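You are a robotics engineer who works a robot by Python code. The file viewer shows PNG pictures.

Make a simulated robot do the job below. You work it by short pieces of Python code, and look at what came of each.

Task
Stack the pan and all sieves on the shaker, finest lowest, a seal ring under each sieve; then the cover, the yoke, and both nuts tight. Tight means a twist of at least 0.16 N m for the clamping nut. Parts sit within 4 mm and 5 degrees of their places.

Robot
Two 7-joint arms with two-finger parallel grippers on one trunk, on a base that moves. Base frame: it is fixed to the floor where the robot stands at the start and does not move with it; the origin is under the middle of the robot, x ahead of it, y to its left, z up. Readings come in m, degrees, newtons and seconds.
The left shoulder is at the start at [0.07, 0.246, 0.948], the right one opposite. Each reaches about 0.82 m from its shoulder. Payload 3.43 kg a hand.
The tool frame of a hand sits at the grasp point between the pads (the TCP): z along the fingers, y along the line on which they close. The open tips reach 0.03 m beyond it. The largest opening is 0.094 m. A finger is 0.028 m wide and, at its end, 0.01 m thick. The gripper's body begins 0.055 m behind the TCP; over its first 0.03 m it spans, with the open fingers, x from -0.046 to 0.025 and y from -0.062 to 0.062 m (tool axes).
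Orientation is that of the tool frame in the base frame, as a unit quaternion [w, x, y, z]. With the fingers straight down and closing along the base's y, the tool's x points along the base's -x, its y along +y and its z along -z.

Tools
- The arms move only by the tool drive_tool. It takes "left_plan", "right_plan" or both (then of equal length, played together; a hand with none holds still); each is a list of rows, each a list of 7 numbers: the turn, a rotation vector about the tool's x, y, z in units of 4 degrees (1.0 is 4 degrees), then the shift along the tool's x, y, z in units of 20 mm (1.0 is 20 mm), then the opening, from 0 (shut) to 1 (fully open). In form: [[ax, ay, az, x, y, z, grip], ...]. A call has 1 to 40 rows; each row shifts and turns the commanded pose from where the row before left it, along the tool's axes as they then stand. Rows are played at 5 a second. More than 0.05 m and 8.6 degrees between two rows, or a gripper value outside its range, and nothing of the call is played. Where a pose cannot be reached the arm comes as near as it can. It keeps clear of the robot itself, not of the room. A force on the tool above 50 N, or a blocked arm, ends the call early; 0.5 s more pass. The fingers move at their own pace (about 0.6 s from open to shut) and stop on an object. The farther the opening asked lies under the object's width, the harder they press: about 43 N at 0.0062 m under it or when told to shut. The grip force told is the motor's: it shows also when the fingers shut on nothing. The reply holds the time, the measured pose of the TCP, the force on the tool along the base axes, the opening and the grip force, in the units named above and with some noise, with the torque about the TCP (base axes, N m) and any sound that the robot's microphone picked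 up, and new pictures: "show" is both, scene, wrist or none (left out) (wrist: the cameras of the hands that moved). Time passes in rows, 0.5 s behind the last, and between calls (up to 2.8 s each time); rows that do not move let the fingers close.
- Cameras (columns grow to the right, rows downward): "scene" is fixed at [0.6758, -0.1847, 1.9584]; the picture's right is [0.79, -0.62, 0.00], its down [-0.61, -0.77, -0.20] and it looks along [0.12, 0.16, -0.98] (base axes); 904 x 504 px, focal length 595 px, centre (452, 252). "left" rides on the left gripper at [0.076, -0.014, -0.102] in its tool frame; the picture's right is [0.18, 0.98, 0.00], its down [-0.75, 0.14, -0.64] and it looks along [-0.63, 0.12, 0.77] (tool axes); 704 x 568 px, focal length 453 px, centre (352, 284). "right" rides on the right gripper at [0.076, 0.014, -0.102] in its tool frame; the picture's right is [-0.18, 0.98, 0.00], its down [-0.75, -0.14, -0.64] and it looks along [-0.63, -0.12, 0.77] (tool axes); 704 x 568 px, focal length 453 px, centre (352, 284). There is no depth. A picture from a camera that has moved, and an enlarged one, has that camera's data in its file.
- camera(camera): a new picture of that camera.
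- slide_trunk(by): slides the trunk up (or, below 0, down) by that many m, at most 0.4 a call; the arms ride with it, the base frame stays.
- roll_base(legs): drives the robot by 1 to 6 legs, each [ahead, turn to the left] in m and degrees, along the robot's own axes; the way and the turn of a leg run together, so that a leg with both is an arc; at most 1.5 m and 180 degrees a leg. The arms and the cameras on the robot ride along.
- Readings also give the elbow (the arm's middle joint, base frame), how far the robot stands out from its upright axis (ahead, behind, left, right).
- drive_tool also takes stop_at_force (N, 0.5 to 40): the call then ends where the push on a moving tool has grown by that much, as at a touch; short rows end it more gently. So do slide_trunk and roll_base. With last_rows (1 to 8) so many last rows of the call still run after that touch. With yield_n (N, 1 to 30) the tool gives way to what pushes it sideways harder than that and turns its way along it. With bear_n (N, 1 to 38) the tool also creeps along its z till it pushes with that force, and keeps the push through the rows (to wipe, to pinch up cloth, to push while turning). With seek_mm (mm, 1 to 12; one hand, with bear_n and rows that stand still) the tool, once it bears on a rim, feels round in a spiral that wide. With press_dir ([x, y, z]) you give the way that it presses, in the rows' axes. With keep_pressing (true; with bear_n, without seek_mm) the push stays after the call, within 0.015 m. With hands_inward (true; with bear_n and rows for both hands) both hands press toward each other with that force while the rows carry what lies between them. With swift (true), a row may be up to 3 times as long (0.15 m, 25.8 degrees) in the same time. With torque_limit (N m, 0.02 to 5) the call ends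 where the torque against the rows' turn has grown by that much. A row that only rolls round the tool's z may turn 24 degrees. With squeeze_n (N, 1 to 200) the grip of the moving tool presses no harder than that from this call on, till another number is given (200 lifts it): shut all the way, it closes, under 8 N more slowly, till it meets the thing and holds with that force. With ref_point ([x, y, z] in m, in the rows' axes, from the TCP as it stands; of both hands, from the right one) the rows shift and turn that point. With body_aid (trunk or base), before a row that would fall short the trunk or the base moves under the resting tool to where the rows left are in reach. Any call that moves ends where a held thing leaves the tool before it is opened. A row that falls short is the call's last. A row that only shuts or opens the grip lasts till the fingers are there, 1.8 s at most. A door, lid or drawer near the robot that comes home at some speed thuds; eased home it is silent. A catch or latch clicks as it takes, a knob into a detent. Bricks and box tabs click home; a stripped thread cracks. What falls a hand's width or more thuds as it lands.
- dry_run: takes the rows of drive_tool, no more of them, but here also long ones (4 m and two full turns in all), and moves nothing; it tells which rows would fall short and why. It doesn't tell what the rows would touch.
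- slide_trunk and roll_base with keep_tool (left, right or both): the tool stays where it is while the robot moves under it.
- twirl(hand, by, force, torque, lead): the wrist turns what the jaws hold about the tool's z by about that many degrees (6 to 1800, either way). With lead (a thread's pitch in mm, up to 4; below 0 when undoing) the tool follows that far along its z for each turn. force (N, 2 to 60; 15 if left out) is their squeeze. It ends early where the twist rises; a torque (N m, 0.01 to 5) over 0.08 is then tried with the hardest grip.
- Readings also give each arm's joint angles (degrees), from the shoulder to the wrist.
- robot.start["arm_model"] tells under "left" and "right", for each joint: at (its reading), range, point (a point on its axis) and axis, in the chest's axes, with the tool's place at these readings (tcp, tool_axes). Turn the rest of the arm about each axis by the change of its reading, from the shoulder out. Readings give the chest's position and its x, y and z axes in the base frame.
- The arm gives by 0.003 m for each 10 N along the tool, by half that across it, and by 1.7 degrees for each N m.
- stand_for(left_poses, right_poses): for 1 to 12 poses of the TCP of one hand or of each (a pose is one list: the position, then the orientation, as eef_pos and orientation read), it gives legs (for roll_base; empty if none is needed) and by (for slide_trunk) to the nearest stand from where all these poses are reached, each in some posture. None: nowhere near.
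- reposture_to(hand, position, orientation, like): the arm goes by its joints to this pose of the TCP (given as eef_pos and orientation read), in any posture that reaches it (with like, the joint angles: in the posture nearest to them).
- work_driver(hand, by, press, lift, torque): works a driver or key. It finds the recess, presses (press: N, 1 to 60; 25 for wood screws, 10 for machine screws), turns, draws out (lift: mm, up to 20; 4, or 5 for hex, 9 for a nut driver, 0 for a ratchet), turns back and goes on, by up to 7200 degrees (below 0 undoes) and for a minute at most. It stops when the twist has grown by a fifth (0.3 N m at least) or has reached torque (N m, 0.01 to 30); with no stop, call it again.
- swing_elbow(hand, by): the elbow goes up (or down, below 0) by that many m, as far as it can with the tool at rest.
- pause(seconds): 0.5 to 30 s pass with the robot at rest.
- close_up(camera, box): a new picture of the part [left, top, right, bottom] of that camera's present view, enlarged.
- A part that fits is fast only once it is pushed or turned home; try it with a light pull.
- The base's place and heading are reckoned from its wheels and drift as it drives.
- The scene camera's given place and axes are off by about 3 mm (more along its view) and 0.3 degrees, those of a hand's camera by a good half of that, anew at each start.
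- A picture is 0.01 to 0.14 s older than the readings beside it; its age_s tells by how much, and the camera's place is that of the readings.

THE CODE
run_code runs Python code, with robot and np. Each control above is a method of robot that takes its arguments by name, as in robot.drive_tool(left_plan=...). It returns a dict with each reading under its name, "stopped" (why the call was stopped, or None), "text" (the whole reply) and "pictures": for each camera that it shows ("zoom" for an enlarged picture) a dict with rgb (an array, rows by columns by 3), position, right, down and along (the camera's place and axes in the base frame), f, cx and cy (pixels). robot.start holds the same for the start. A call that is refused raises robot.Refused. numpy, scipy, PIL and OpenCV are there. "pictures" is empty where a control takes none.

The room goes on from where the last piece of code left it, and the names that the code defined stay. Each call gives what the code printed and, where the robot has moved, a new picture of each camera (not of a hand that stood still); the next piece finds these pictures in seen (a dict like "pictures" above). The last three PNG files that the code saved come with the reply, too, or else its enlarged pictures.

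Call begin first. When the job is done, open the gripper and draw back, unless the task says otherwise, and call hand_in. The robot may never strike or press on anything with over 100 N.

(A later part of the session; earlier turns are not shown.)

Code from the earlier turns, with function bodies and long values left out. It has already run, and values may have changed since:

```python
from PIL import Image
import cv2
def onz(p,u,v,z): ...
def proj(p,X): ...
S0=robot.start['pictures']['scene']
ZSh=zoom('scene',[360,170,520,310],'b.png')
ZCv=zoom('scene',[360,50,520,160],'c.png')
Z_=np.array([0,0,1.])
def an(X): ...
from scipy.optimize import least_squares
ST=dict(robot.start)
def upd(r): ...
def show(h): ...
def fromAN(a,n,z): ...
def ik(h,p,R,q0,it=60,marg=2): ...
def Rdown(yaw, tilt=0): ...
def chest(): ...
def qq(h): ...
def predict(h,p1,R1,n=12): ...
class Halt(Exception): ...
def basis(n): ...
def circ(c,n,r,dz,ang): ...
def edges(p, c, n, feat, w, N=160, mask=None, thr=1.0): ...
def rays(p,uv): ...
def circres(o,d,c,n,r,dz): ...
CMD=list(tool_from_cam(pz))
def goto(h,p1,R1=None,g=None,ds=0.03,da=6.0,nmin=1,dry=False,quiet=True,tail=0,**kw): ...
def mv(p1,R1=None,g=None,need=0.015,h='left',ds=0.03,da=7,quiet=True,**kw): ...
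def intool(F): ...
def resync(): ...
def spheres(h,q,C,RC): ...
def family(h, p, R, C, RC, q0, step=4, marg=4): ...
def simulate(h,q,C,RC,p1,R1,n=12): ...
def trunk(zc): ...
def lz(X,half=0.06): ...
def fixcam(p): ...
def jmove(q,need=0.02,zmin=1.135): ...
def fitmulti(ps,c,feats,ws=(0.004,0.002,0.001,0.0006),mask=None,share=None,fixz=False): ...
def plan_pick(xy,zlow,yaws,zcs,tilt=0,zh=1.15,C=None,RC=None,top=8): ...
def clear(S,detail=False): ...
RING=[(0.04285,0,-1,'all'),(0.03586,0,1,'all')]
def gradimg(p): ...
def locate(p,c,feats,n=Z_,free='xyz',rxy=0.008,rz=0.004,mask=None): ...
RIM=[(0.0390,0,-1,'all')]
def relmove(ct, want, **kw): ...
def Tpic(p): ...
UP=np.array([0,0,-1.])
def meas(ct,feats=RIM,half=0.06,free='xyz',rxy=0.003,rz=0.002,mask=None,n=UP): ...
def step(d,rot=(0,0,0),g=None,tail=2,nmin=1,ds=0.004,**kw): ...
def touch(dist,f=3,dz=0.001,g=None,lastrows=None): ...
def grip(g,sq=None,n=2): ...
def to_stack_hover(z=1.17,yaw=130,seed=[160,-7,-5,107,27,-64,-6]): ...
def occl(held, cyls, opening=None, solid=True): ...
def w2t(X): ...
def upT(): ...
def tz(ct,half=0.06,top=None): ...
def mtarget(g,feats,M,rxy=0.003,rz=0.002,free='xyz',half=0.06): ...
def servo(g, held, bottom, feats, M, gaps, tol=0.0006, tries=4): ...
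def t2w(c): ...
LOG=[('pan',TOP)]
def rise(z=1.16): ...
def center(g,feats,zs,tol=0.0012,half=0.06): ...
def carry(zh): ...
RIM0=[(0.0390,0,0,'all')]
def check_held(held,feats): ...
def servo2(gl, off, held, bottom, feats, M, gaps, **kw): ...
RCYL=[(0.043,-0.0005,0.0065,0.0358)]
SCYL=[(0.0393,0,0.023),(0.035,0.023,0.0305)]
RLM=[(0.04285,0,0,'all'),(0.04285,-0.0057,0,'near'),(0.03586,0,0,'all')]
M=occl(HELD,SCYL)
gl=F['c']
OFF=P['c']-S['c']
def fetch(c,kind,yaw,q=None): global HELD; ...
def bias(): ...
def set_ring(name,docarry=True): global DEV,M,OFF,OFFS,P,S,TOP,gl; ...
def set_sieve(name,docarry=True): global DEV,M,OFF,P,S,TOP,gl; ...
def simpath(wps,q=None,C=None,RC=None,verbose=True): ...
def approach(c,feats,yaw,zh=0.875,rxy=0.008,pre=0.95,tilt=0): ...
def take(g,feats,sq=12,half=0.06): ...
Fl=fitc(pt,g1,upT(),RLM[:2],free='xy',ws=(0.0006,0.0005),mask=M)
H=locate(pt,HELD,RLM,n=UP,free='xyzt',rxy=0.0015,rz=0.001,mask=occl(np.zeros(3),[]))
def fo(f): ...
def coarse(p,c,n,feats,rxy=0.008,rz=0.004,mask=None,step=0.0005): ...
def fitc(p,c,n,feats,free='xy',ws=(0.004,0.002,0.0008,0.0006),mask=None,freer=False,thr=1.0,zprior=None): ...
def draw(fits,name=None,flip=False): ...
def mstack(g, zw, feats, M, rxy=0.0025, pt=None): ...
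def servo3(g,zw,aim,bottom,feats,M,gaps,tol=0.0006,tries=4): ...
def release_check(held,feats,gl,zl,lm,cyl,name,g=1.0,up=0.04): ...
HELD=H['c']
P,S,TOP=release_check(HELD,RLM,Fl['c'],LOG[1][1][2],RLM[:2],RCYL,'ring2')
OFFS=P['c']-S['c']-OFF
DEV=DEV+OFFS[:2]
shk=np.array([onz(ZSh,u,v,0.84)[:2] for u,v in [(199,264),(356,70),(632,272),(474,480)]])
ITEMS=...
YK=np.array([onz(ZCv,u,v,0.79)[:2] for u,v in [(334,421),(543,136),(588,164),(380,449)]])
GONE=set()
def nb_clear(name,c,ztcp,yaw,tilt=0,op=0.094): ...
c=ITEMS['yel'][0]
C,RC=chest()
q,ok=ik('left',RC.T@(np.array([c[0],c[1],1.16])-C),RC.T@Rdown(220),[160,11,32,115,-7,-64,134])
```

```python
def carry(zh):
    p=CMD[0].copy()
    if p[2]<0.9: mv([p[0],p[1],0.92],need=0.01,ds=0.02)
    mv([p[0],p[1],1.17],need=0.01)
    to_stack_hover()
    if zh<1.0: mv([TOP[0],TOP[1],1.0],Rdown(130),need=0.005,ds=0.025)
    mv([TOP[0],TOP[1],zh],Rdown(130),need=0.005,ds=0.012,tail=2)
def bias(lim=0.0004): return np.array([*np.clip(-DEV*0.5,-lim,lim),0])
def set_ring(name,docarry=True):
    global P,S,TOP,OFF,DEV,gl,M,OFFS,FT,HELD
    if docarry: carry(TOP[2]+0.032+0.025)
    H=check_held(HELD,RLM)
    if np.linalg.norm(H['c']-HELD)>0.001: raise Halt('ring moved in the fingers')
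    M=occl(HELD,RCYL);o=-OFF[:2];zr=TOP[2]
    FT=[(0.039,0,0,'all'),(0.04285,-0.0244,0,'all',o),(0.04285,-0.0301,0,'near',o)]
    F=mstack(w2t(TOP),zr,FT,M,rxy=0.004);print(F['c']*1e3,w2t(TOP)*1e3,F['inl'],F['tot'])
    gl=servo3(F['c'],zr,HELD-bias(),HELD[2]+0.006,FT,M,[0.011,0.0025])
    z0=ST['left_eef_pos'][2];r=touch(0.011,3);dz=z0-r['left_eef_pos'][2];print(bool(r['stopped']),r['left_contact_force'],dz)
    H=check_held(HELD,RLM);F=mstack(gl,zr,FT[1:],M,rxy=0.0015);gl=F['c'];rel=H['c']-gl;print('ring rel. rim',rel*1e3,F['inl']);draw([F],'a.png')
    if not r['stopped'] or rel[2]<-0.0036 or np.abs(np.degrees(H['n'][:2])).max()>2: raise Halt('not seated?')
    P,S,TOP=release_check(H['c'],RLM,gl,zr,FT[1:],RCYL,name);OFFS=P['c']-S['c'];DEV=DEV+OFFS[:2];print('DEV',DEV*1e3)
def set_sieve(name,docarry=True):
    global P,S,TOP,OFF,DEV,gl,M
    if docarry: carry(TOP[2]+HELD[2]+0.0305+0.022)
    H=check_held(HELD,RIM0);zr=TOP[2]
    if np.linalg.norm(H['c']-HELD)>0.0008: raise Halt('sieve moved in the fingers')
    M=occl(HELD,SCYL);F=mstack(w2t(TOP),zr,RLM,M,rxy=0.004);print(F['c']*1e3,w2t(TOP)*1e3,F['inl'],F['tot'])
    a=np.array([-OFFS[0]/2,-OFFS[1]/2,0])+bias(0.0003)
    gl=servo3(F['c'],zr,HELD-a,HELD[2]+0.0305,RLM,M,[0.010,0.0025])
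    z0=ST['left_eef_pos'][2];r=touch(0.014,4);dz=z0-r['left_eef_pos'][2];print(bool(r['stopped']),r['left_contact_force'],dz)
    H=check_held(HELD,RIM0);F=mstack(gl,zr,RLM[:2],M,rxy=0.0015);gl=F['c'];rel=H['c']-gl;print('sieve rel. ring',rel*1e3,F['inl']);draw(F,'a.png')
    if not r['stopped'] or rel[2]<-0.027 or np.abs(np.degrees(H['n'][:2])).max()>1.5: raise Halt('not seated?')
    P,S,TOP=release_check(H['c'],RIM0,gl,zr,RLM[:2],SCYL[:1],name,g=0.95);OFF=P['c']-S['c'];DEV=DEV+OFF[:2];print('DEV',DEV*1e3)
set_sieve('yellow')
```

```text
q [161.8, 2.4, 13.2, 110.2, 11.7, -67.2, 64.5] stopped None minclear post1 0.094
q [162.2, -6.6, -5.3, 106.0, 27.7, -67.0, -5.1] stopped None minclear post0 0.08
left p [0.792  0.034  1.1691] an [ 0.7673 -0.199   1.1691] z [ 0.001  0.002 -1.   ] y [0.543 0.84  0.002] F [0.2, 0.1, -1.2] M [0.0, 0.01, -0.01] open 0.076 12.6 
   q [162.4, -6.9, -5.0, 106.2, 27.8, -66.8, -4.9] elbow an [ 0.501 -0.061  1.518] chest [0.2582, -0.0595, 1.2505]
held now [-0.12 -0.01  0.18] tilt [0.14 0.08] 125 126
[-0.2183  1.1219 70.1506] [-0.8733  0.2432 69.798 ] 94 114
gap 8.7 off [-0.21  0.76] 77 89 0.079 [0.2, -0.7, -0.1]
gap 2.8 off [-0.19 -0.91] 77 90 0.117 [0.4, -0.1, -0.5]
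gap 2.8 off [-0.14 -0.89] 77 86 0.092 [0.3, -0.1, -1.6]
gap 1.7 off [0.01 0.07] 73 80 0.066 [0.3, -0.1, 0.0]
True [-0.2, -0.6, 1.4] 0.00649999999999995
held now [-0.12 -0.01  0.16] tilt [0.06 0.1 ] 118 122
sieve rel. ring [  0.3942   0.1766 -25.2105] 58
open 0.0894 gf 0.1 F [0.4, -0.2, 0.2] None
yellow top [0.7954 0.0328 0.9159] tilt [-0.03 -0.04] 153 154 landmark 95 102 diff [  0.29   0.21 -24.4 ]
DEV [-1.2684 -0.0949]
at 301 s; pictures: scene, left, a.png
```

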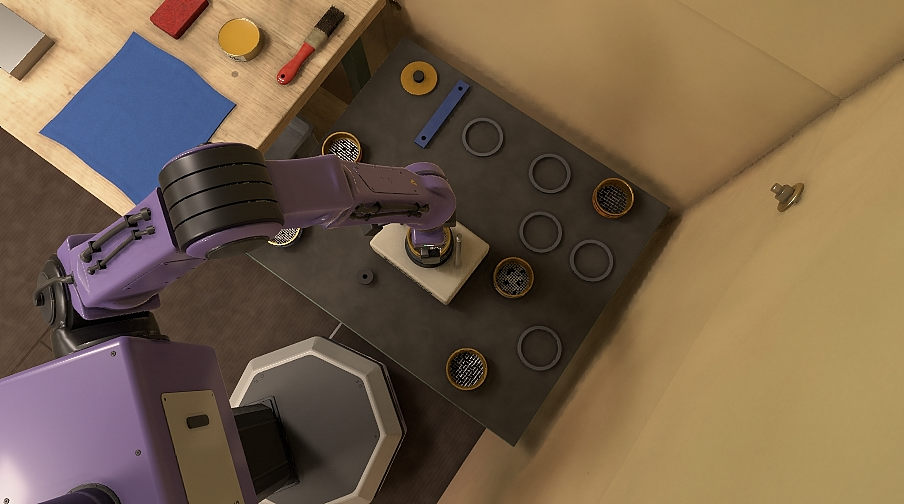

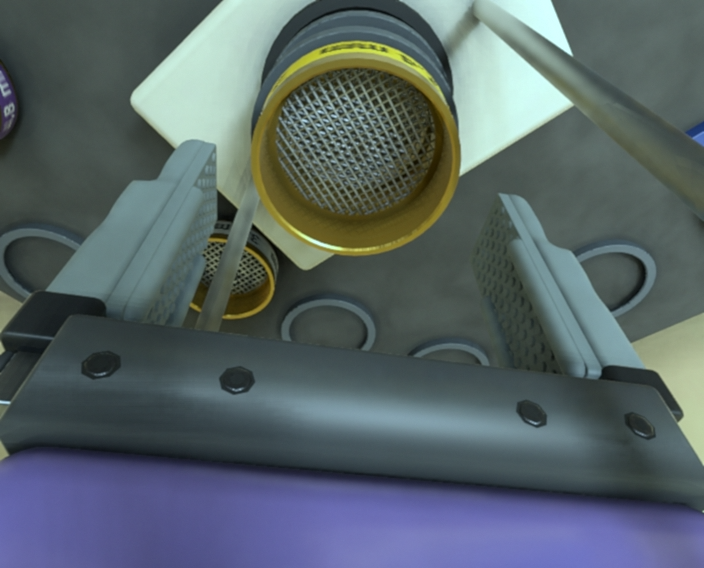

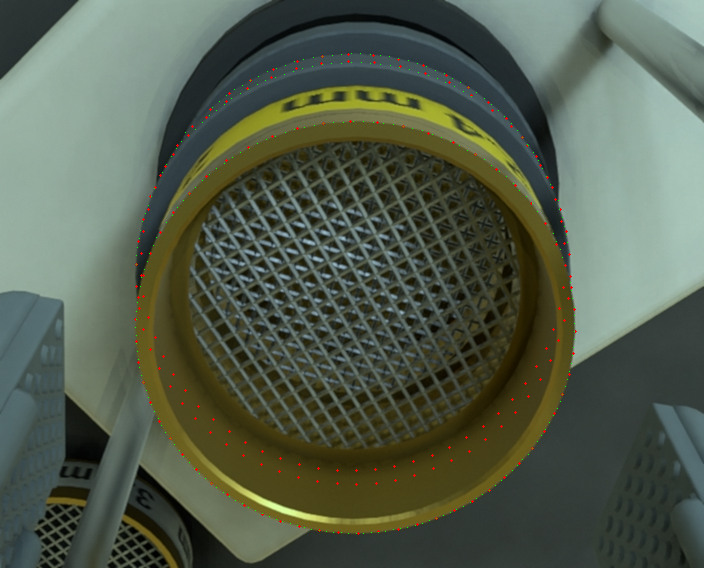

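```python
rise()
c=ITEMS['r7'][0]
o=plan_pick(c,0.81,[130,160],[1.2,1.15,1.1,1.05],zh=1.0,top=10)
```

```text
clear 0.024 zc 1.15 yaw 130 [109.  -5.  55.  45. -21. -96.  55.] [ 87. -12.  49.  31. -33. -79.  44.]
clear 0.024 zc 1.15 yaw 130 [112.  -8.  48.  45. -14. -93.  51.] [ 88. -13.  41.  31. -24. -77.  42.]
clear 0.024 zc 1.15 yaw 130 [114. -10.  40.  45.  -6. -91.  48.] [ 90. -15.  33.  31. -16. -76.  40.]
clear 0.024 zc 1.15 yaw 130 [116. -13.  33.  45.   2. -89.  44.] [ 91. -18.  25.  31.  -7. -74.  37.]
clear 0.024 zc 1.10 yaw 130 [ 113.   -6.   57.   41.  -16. -104.   56.] [ 95.  -8.  50.  40. -30. -82.  48.]
clear 0.024 zc 1.10 yaw 130 [ 115.   -8.   49.   41.   -9. -101.   53.] [ 97. -11.  42.  40. -22. -79.  45.]
clear 0.024 zc 1.10 yaw 130 [118. -11.  41.  41.  -1. -99.  50.] [ 99. -13.  34.  40. -13. -77.  42.]
clear 0.024 zc 1.10 yaw 130 [120. -13.  33.  41.   7. -97.  47.] [101. -16.  26.  40.  -5. -75.  39.]
clear 0.024 zc 1.15 yaw 130 [ 106.   -4.   63.   45.  -28. -100.   58.] [ 85. -10.  57.  31. -41. -82.  47.]
clear 0.024 zc 1.10 yaw 130 [ 110.   -5.   65.   41.  -23. -107.   60.] [ 92.  -7.  58.  40. -38. -85.  51.]
at 304 s; pictures: scene, left
```

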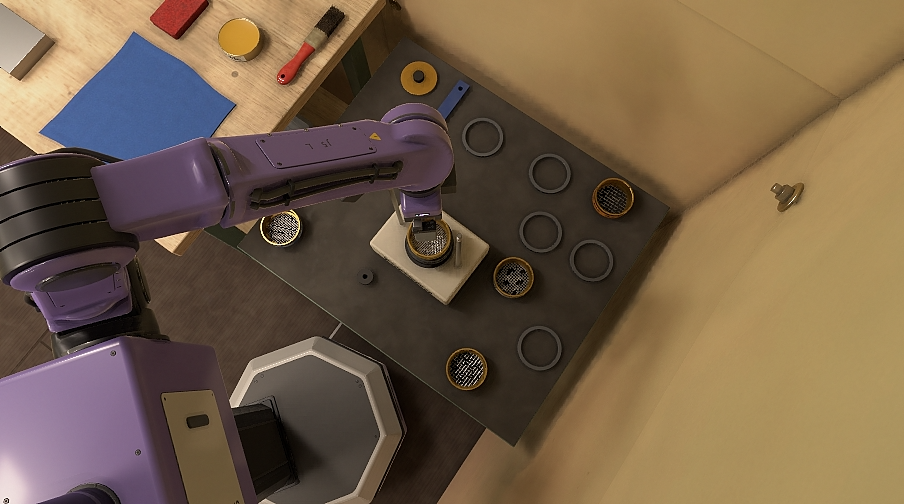

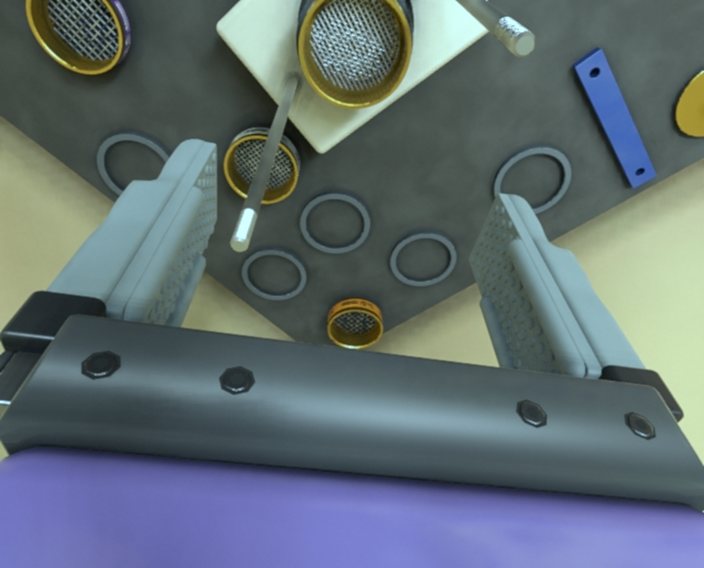

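```python
C,RC=chest()
q,ok=ik('left',RC.T@(np.array([c[0],c[1],1.15])-C),RC.T@Rdown(130),[118,-10,41,42,-2,-99,50]);print(q,ok)
jmove(q);show('left')
def trunk(zc,need=0.012):
    C,RC=chest();d=zc-C[2];d=min(d,ST['trunk travel left (down, up)'][1]-0.003)
    m=min(clear(spheres('left',qq('left'),C+Z_*d*s,RC)) for s in np.linspace(0,1,8))
    if m<need: raise Halt('trunk path not clear %.3f'%m)
    r=upd(robot.slide_trunk(by=float(d)));resync()
    if r['stopped']: raise Halt(r['text'])
trunk(1.12);show('left');print(predict('left',np.array([c[0],c[1],0.81]),Rdown(130)))
g=approach(c,RING,130);show('left');g=center(g,RING,[0.037,0.0265]);HELD=take(g,RING,10);GONE.add('r7');show('left')
```

```text
[117.4021 -10.5531  41.413   41.2687  -1.6811 -98.7855  49.9357] True
q [117.1, -9.9, 43.3, 41.6, -3.5, -99.1, 50.8] stopped None minclear wallR 0.024
left p [ 0.8403 -0.2506  1.1508] an [ 0.7303 -0.4853  1.1508] z [-0.002  0.001 -1.   ] y [ 0.545  0.839 -0.001] F [-0.6, 0.0, -0.1] M [0.02, -0.01, -0.01] open 0.0894 0.0 
   q [117.1, -9.9, 43.3, 41.6, -3.5, -99.1, 50.8] elbow an [ 0.599 -0.174  1.361] chest [0.2592, -0.0587, 1.2506]
left p [ 0.8407 -0.2515  1.0201] an [ 0.7304 -0.4863  1.0201] z [-0.001 -0.002 -1.   ] y [ 0.545  0.839 -0.002] F [0.7, 1.1, -0.2] M [0.02, 0.03, 0.02] open 0.0894 0.1 
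   q [116.9, -9.7, 43.6, 41.7, -4.0, -98.9, 50.8] elbow an [ 0.602 -0.174  1.231] chest [0.2589, -0.0584, 1.1214]
(True, array([ 94.9962, -13.5593,  35.5895,  36.9767, -17.0326, -76.3932,  41.9616]), {'post0': 0.113, 'post1': 0.047, 'wallR': 0.024, 'wallB': 0.351, 'frame': 0.471, 'bench': 0.188, 'table': 0.042})
found [ 0.8427 -0.2519  0.7862] [-2.8398  0.4291 88.5792] 312 314 0.078
left p [ 0.8412 -0.2502  0.8751] an [ 0.7313 -0.4852  0.8751] z [-0.001 -0.002 -1.   ] y [ 0.545  0.839 -0.002] F [0.5, -0.5, 0.6] M [-0.01, 0.01, 0.0] open 0.0939 0.0 
   q [105.1, -11.4, 36.3, 44.5, -12.4, -79.5, 43.8] elbow an [ 0.611 -0.188  1.168] chest [0.2592, -0.0586, 1.1214]
[-0.62  1.39 38.  ] 297 312 [-0.3, 0.0, 0.5]
[ 0.31  0.18 27.43] 291 318 [0.0, -0.3, -0.7]
open 0.0854 gf 11.6 F [-0.7, -0.7, -0.4] None
weight [0.06, 0.21, -0.04] 0.0854
held [ 0.69  0.45 26.91] tilt [1.04 0.15] 264 286
left p [ 0.8451 -0.2509  0.8379] an [ 0.7348 -0.487   0.8379] z [-0.002 -0.001 -1.   ] y [ 0.545  0.839 -0.002] F [-0.5, 0.1, -0.9] M [-0.01, -0.01, -0.02] open 0.0854 11.3 
   q [98.4, -12.7, 36.3, 38.6, -15.3, -78.6, 42.5] elbow an [ 0.613 -0.197  1.139] chest [0.2591, -0.0585, 1.1209]
at 318 s; pictures: scene, right, left, a.png, b.png
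```

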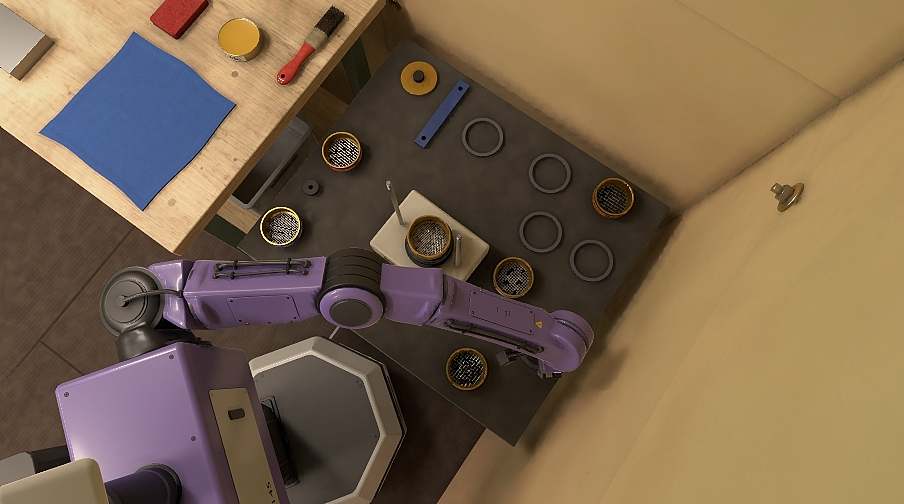

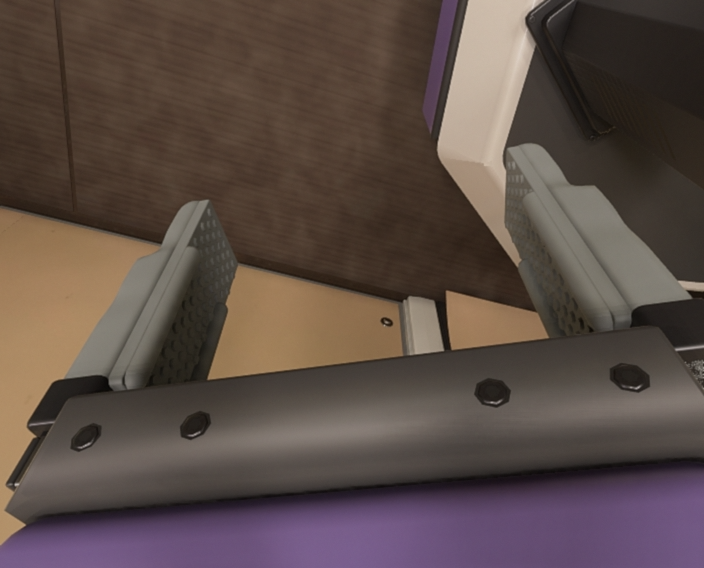

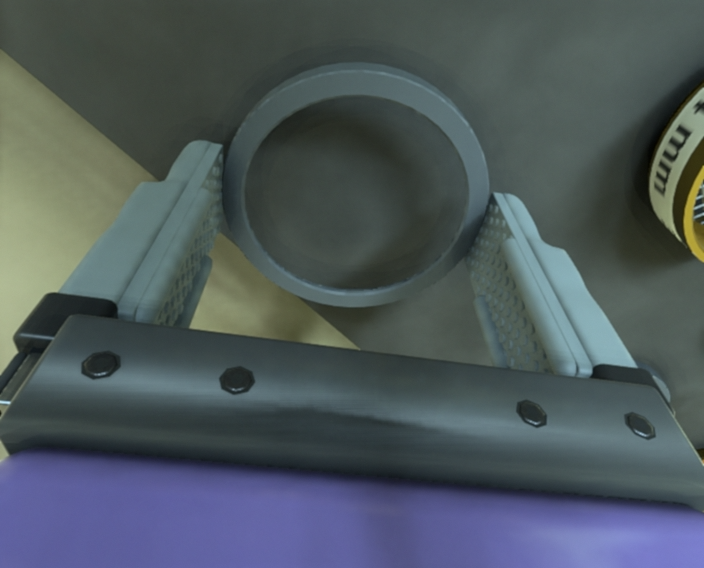

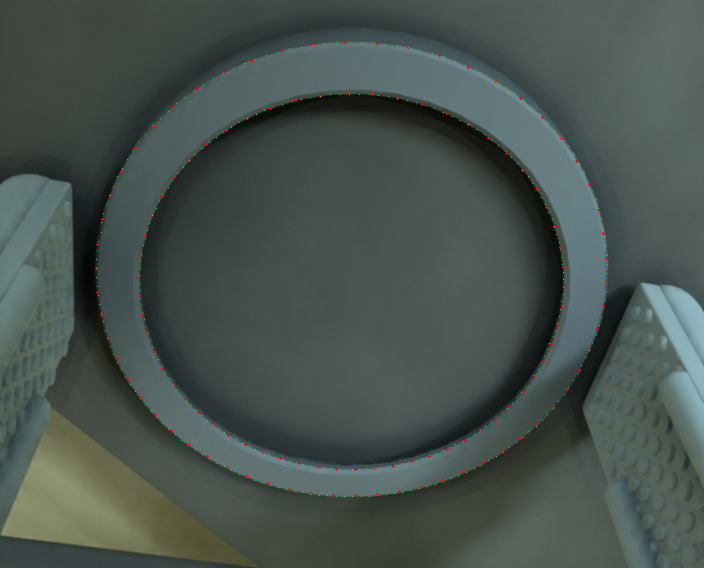

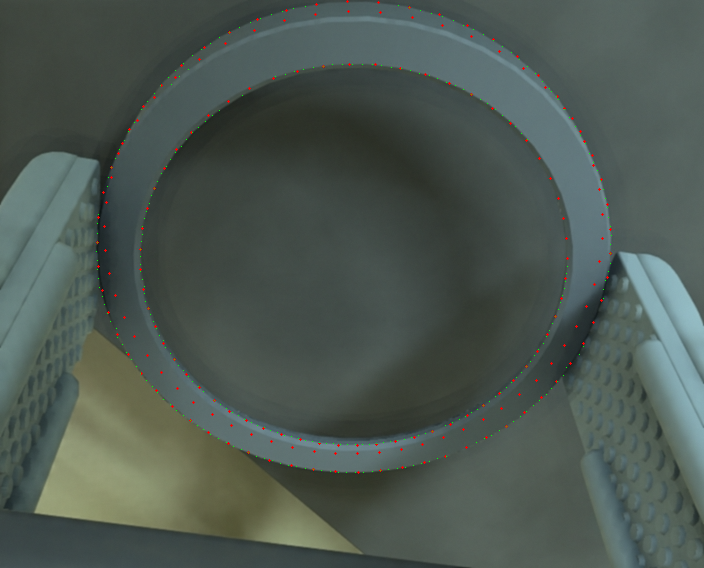

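```python
pt=tz(HELD,0.062);F=fitc(pt,HELD,UP,[RLM[0],RLM[2]],free='xyz',ws=(0.0009,0.0006,0.0005),mask=occl(np.zeros(3),[]));print(F['c']*1e3,F['inl'],F['tot'])
e=edges(pt,F['c'],UP,(0.04285,-0.0052,0,'near'),0.0007,mask=lambda X:X[:,0]>0.02);d=rays(pt,e);hs=np.linspace(0.003,0.008,101)
hb=hs[np.argmin([np.median(np.abs(circres(pt['position'],d,F['c'],UP,0.04285,-x))) for x in hs])];print('bottom edge',hb,len(e))
if 0.0035<hb<0.0065: RLM=[(0.04285,0,0,'all'),(0.04285,-float(hb),0,'near'),(0.03586,0,0,'all')]
F=fitc(pt,F['c'],UP,RLM,free='xyzt',ws=(0.0006,0.0005),mask=occl(np.zeros(3),[]));print(F['c']*1e3,np.degrees(F['n'][:2]),F['inl'],F['tot']);HELD=F['c'];draw(F,'b.png')
mv([CMD[0][0]-0.01,CMD[0][1]+0.01,1.03],ds=0.02);trunk(1.25)
set_ring('ring3')
```

```text
[ 0.3685  0.3988 26.7435] 243 265
bottom edge 0.0074 19
[ 0.444   0.3962 26.6114] [-0.1514  0.159 ] 247 286
q [162.5, -5.8, -4.6, 105.9, 26.6, -67.1, -4.1] stopped None minclear wallR 0.037
left p [0.7937 0.0329 1.1696] an [ 0.7686 -0.2006  1.1696] z [-0.001  0.002 -1.   ] y [0.545 0.839 0.001] F [-0.3, -0.7, 0.1] M [0.01, 0.02, 0.01] open 0.0854 10.9 
   q [162.4, -5.9, -4.5, 105.8, 26.6, -67.2, -3.9] elbow an [ 0.508 -0.06   1.515] chest [0.2595, -0.0575, 1.2499]
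held now [-0.02 -0.01  0.13] tilt [0.04 0.02] 218 248
[ 0.624   1.3735 57.6781] [ 1.1893  1.7688 57.9054] 185 190
gap 10.7 off [-0.42  0.37] 139 145 0.075 [-0.7, 0.5, 0.0]
gap 4.0 off [-0.04 -0.38] 74 83 0.119 [-0.2, 0.5, 0.4]
True [0.5, -0.3, 0.2] 0.008000000000000007
held now [-0.04 -0.03  0.12] tilt [0.14 0.05] 207 232
ring rel. rim [ 0.0878 -0.1384 -1.9336] 72
open 0.0944 gf 0.0 F [0.2, -0.8, -0.5] None
ring3 top [0.7948 0.033  0.9178] tilt [0.31 0.4 ] 248 280 landmark 64 66 diff [ 0.23 -0.19 -2.56]
DEV [-1.0408 -0.287 ]
at 338 s; pictures: scene, right, left, b.png, a.png
```

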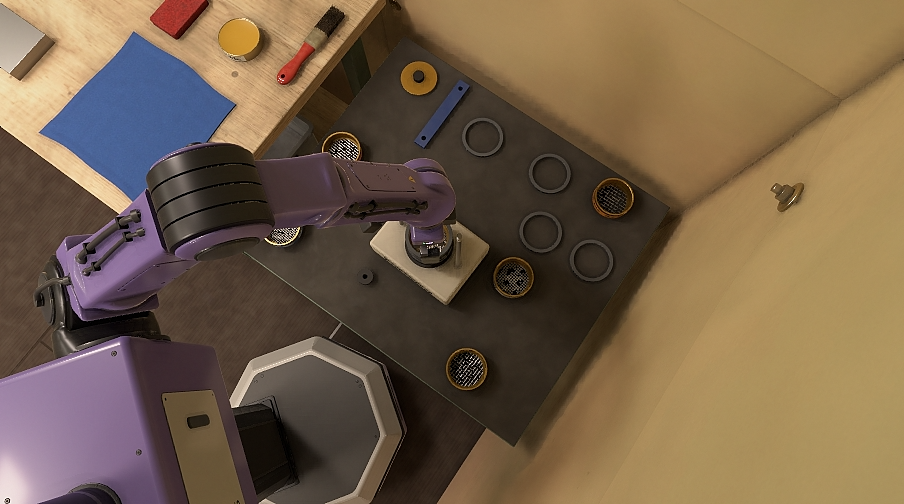

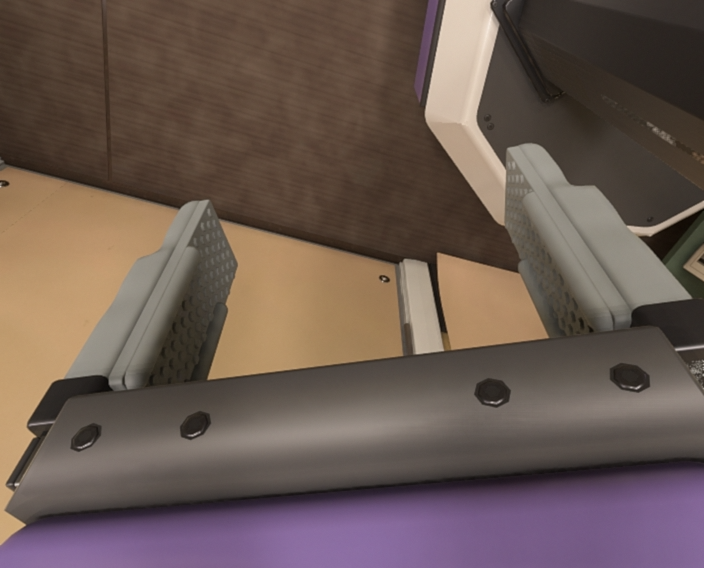

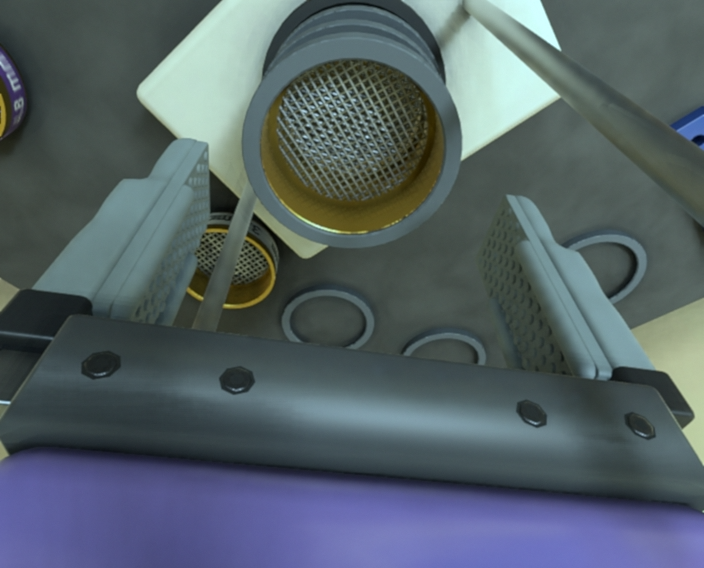

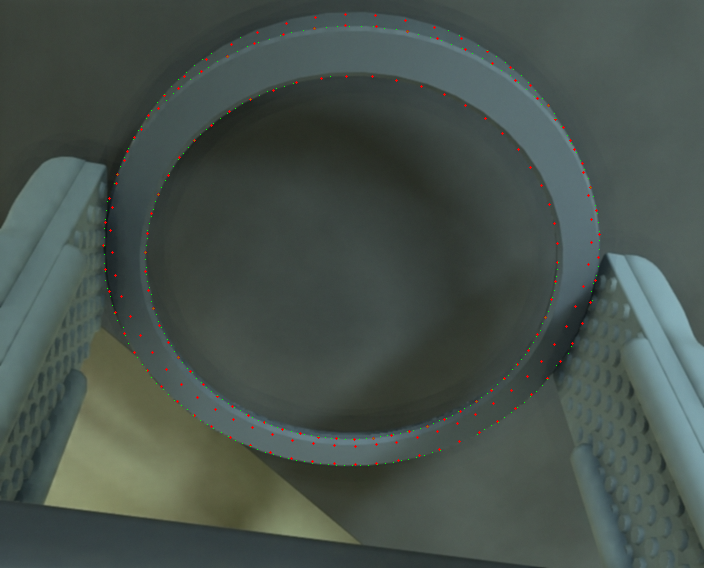

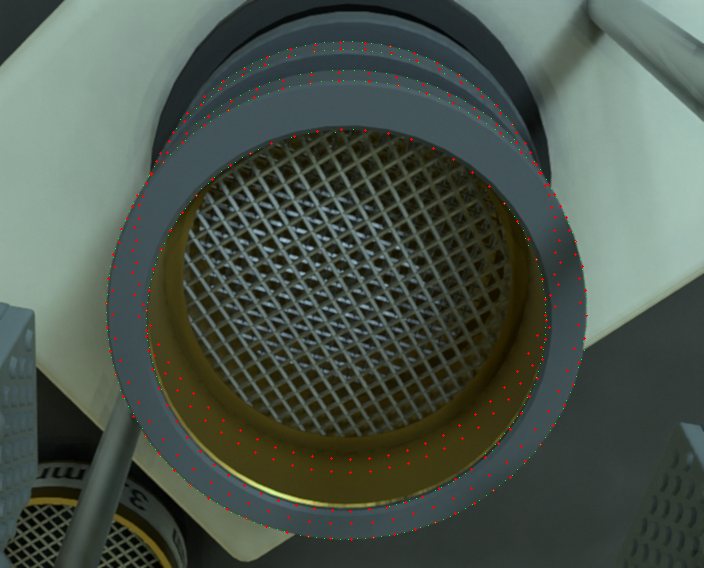

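```python
rise()
c=ITEMS['blue'][0];cb=an(c)
for yaw in [200,240]:
    WPB=[(fromAN(0.815,-0.03,1.15),Rdown(130)),(fromAN(0.80,0.0,1.0),Rdown(170)),(fromAN(0.72,0.03,0.90),Rdown(yaw)),(fromAN(cb[0],cb[1],0.875),Rdown(yaw)),(fromAN(cb[0],cb[1],0.826),Rdown(yaw))]
    res=simpath(WPB);print(clear(spheres('left',res[3],*chest()),True))
```

```text
[ 0.815 -0.03   1.15 ] True [166.   8. -24. 112.  14. -61. -23.] clear 0.069 lim 4
[ 0.8 -0.   1. ] True [146.  11. -28. 117.  22. -33.  -8.] clear 0.052 lim 5
[0.72 0.03 0.9 ] True [136.  23. -25. 127.  29.  -6.  -5.] clear 0.053 lim 17
[0.635 0.072 0.875] True [140.  40. -32. 138.  15.  15. -16.] clear 0.006 lim 6
[0.635 0.072 0.826] True [128.  47. -24. 131.  12.  20. -18.] clear 0.006 lim 6
{'post0': np.float64(0.1732605720576845), 'post1': np.float64(0.28994155229387075), 'wallR': np.float64(0.5334104473528702), 'wallB': np.float64(0.39065773044439617), 'frame': np.float64(0.5345438932454678), 'bench': np.float64(0.006363480831039759), 'table': np.float64(0.058036080432370865)}
[ 0.815 -0.03   1.15 ] True [166.   8. -24. 112.  14. -61. -23.] clear 0.069 lim 4
[ 0.8 -0.   1. ] True [146.  11. -28. 117.  22. -33.  -8.] clear 0.052 lim 5
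[0.72 0.03 0.9 ] True [135.  21. -25. 127.  47.  -7.  19.] clear 0.063 lim 17
[0.635 0.072 0.875] True [144.  44. -34. 138.  28.  17.   6.] clear 0.029 lim 6
[0.635 0.072 0.826] True [132.  54. -25. 131.  24.  23.   3.] clear 0.024 lim 6
{'post0': np.float64(0.17813544746390228), 'post1': np.float64(0.28050936722081277), 'wallR': np.float64(0.5334107233207914), 'wallB': np.float64(0.40164792722650916), 'frame': np.float64(0.5345439784740007), 'bench': np.float64(0.02449386356827265), 'table': np.float64(0.05804563451214474)}
at 341 s; pictures: scene, left
```

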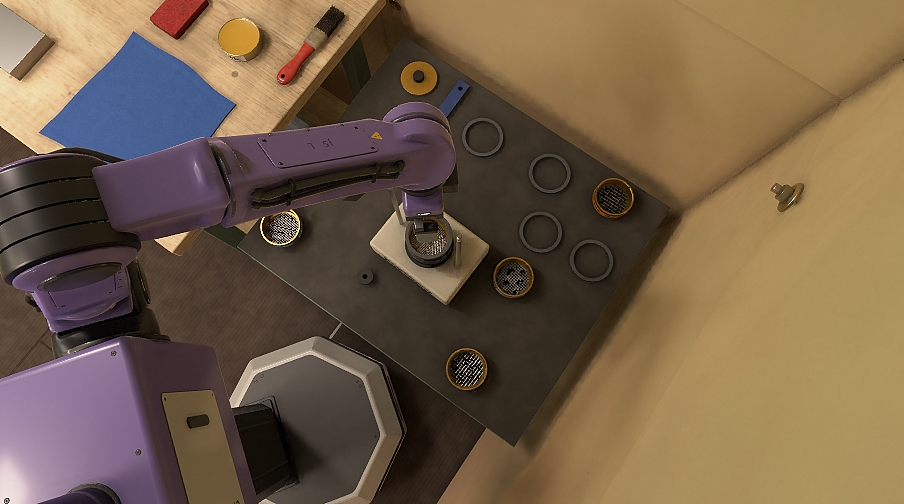

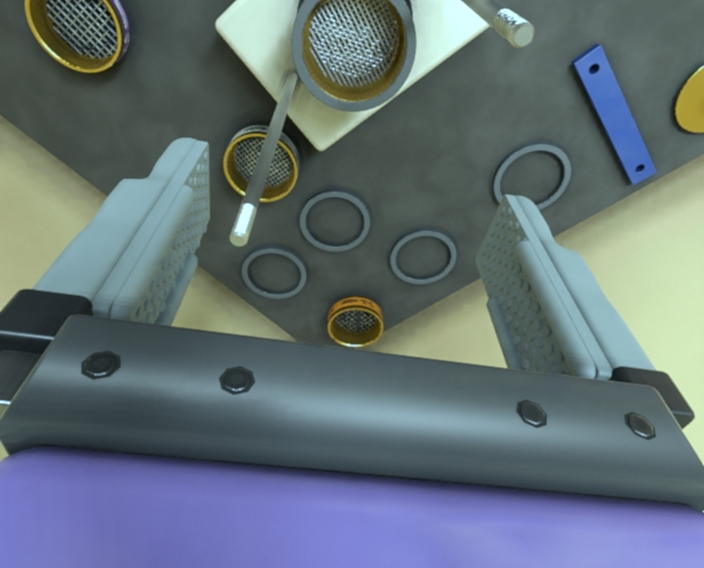

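```python
yaw=245
WPB=[(fromAN(0.815,-0.03,1.15),Rdown(130)),(fromAN(0.80,0.0,1.0),Rdown(170)),(fromAN(0.72,0.03,0.90),Rdown(yaw))]
for p,R in WPB: mv(p,R,g=1.0,ds=0.02,da=5,quiet=False)
g=approach(c,RIM,yaw,pre=None,zh=0.87);show('left');g=center(g,RIM,[0.04,0.016]);HELD=take(g,RIM,15);GONE.add('blue');show('left')
```

```text
err mm [0.1 0.1 0.4] deg [-0.11  0.03 -0.1 ]
pred q [166.   8. -24. 112.  14. -61. -23.] got [166.   9. -24. 112.  14. -61. -22.] clear 0.069 0.09
err mm [-0.5 -0.8 -1. ] deg [-0.13  0.22 -0.  ]
pred q [146.  12. -27. 117.  21. -33.  -7.] got [146.  12. -27. 117.  21. -33.  -7.] clear 0.052 0.061
err mm [-0.3 -0.4 -0.3] deg [-0.08  0.09  0.3 ]
pred q [135.  21. -26. 127.  48.  -7.  24.] got [135.  21. -25. 127.  47.  -7.  25.] clear 0.063 0.079
found [0.5849 0.2526 0.8105] [ 0.264  -0.4469 59.7345] 147 147 0.025
left p [0.5846 0.2535 0.8709] an [0.6332 0.0715 0.8709] z [-0.002 -0.001 -1.   ] y [-0.991  0.134  0.001] F [-0.1, -0.4, -1.0] M [0.02, 0.01, 0.0] open 0.0944 0.1 
   q [143.5, 45.9, -33.6, 137.7, 29.4, 18.2, 8.4] elbow an [0.665 0.134 1.389] chest [0.2584, -0.0591, 1.2511]
[ 0.6   0.97 39.47] 143 143 [-0.4, 0.5, -0.4]
[-0.5  -0.03 15.64] 138 138 [-0.9, 0.0, 0.0]
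open 0.0761 gf 13.3 F [-0.1, -0.5, 1.0] None
weight [-0.05, -0.13, -0.87] 0.0761
held [-0.25  0.42 16.2 ] tilt [0.07 0.01] 104 104
left p [0.5856 0.2535 0.8513] an [0.6341 0.0712 0.8513] z [-0.003 -0.003 -1.   ] y [-0.991  0.134  0.003] F [0.6, 0.0, -0.7] M [-0.01, -0.01, 0.0] open 0.0761 12.0 
   q [139.1, 49.6, -30.5, 134.9, 27.7, 20.4, 7.8] elbow an [0.67  0.145 1.366] chest [0.2586, -0.0589, 1.2511]
at 359 s; pictures: scene, left, a.png, b.png
```

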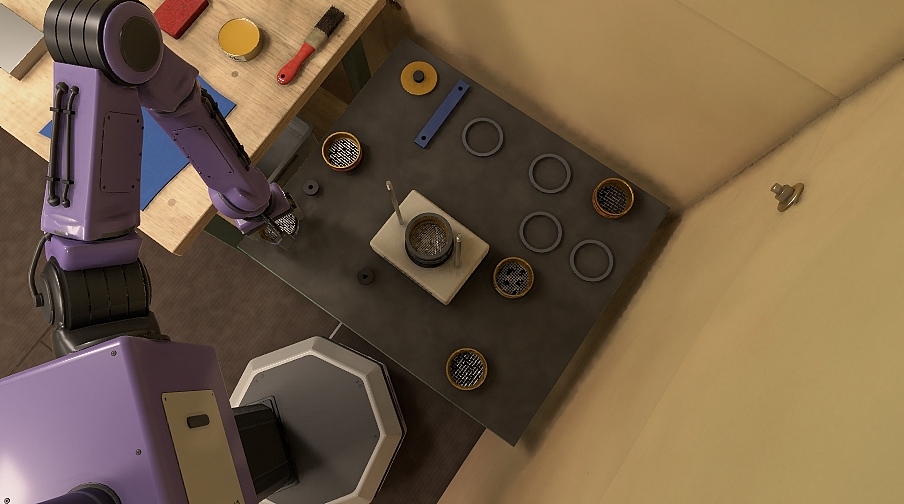

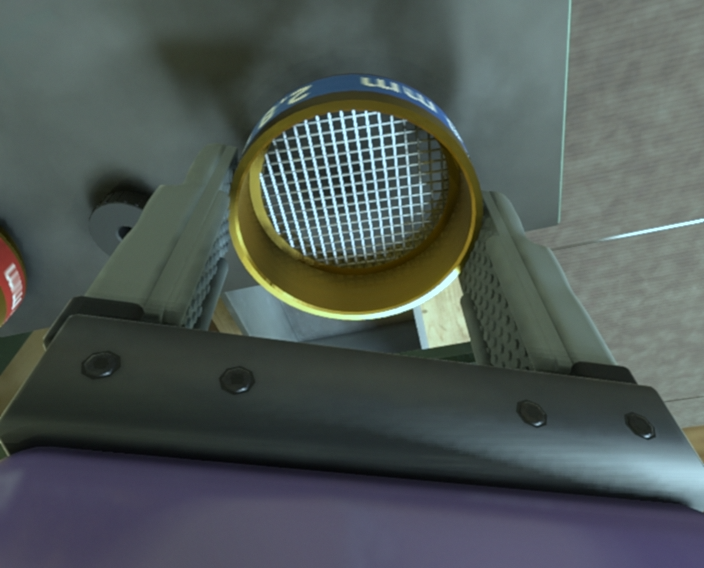

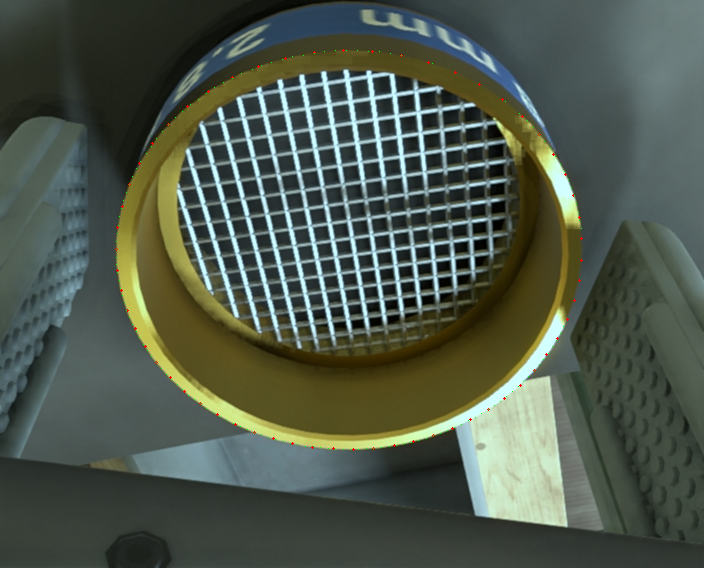

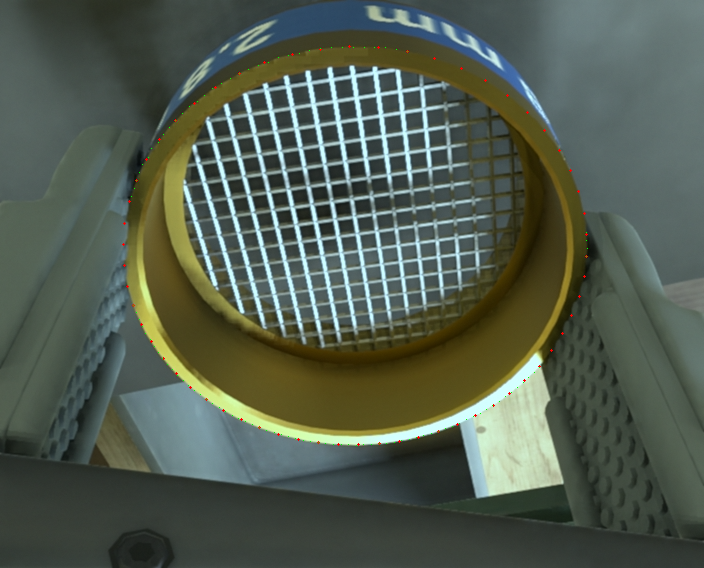

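```python
mv([CMD[0][0],CMD[0][1],0.872],ds=0.012)
ok,m,lm,_=simpath(WPB[::-1]);assert ok and m>0.015
for p,R in WPB[::-1]: mv(p,R,ds=0.02,da=5)
set_sieve('blue')
```

```text
[0.72 0.03 0.9 ] True [135.  20. -26. 127.  51.  -8.  21.] clear 0.038 lim 7
[ 0.8 -0.   1. ] True [146.  11. -28. 117.  24. -33.  -9.] clear 0.062 lim 17
[ 0.815 -0.03   1.15 ] True [166.   8. -25. 112.  15. -61. -24.] clear 0.052 lim 4
q [162.3, -6.1, -4.6, 105.8, 26.7, -67.1, -4.1] stopped None minclear post0 0.09
left p [0.7929 0.0354 1.1689] an [ 0.7686 -0.198   1.1689] z [-0.005 -0.003 -1.   ] y [ 0.541  0.841 -0.005] F [1.0, -0.1, -1.5] M [0.0, 0.02, 0.02] open 0.0752 12.7 
   q [162.5, -5.9, -4.6, 106.1, 26.9, -67.2, -3.9] elbow an [ 0.508 -0.06   1.517] chest [0.2577, -0.0586, 1.2498]
held now [0.17 0.03 0.96] tilt [0.53 0.12] 124 126
Traceback (most recent call last):
  File "code72", line 5, in <module>
    set_sieve('blue')
    ~~~~~~~~~^^^^^^^^
  File "code66", line 27, in set_sieve
    if np.linalg.norm(H['c']-HELD)>0.0008: raise Halt('sieve moved in the fingers')
                                           ^^^^^^^^^^^^^^^^^^^^^^^^^^^^^^^^^^^^^^^^
Halt: sieve moved in the fingers
at 373 s; pictures: scene, left, 472_zoom.png
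```

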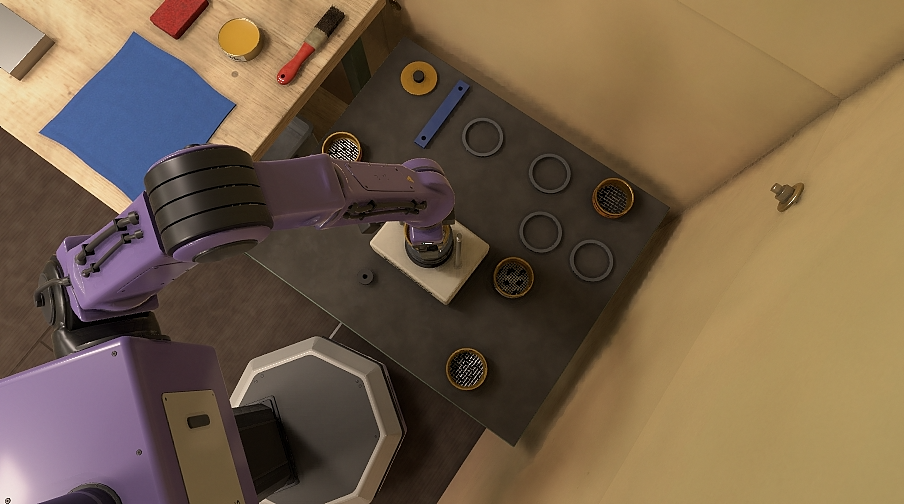

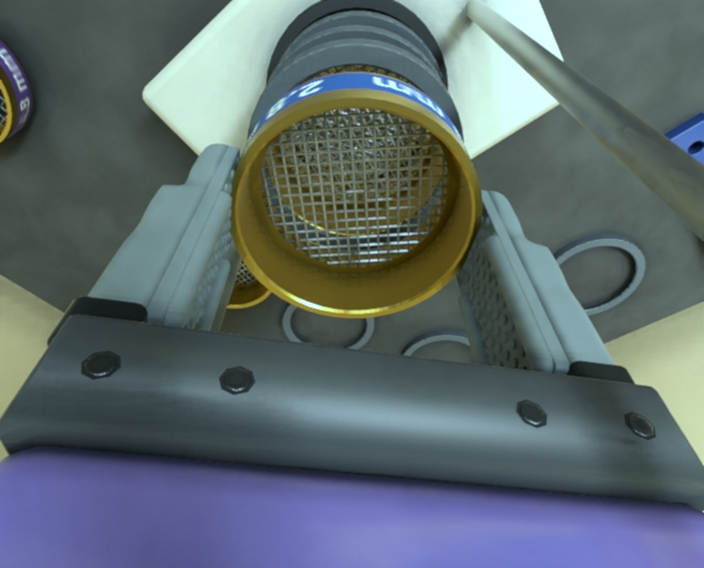

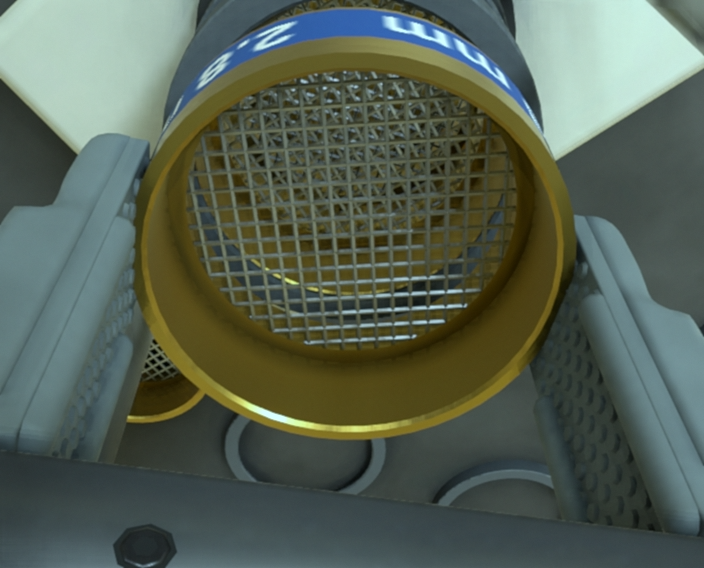

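```python
F=meas(HELD+[0,0,0.001],RIM0,free='xyzt',rxy=0.0015,rz=0.001,mask=occl(np.zeros(3),[]));print(F['c']*1e3,np.degrees(F['n'][:2]),F['inl'],F['tot'],ST['left_opening']);HELD=F['c']
set_sieve('blue',docarry=False)
```

```text
[-0.0873  0.4553 17.1848] [0.565  0.1538] 123 124 0.0752
held now [ 0.01 -0.02 -0.  ] tilt [0.53 0.12] 124 125
[-1.8935  1.1314 67.8233] [-0.9232  0.7319 68.0209] 84 97
gap 10.1 off [-0.11  0.56] 84 101 0.110 [0.0, 0.4, -1.1]
gap 4.4 off [0.17 0.49] 72 94 0.070 [1.0, 0.4, -1.6]
True [0.8, 0.4, 0.9] 0.010399999999999965
held now [ 0.02 -0.03 -0.08] tilt [0.33 0.2 ] 119 125
sieve rel. ring [ -0.5296  -0.1213 -24.9   ] 78
open 0.089 gf 0.0 F [1.0, 0.0, 0.7] None
blue top [0.7947 0.0324 0.9419] tilt [0.02 0.32] 151 153 landmark 98 99 diff [ -0.58  -0.2  -24.86]
DEV [-1.6176 -0.4889]
at 381 s; pictures: scene, left, a.png
```

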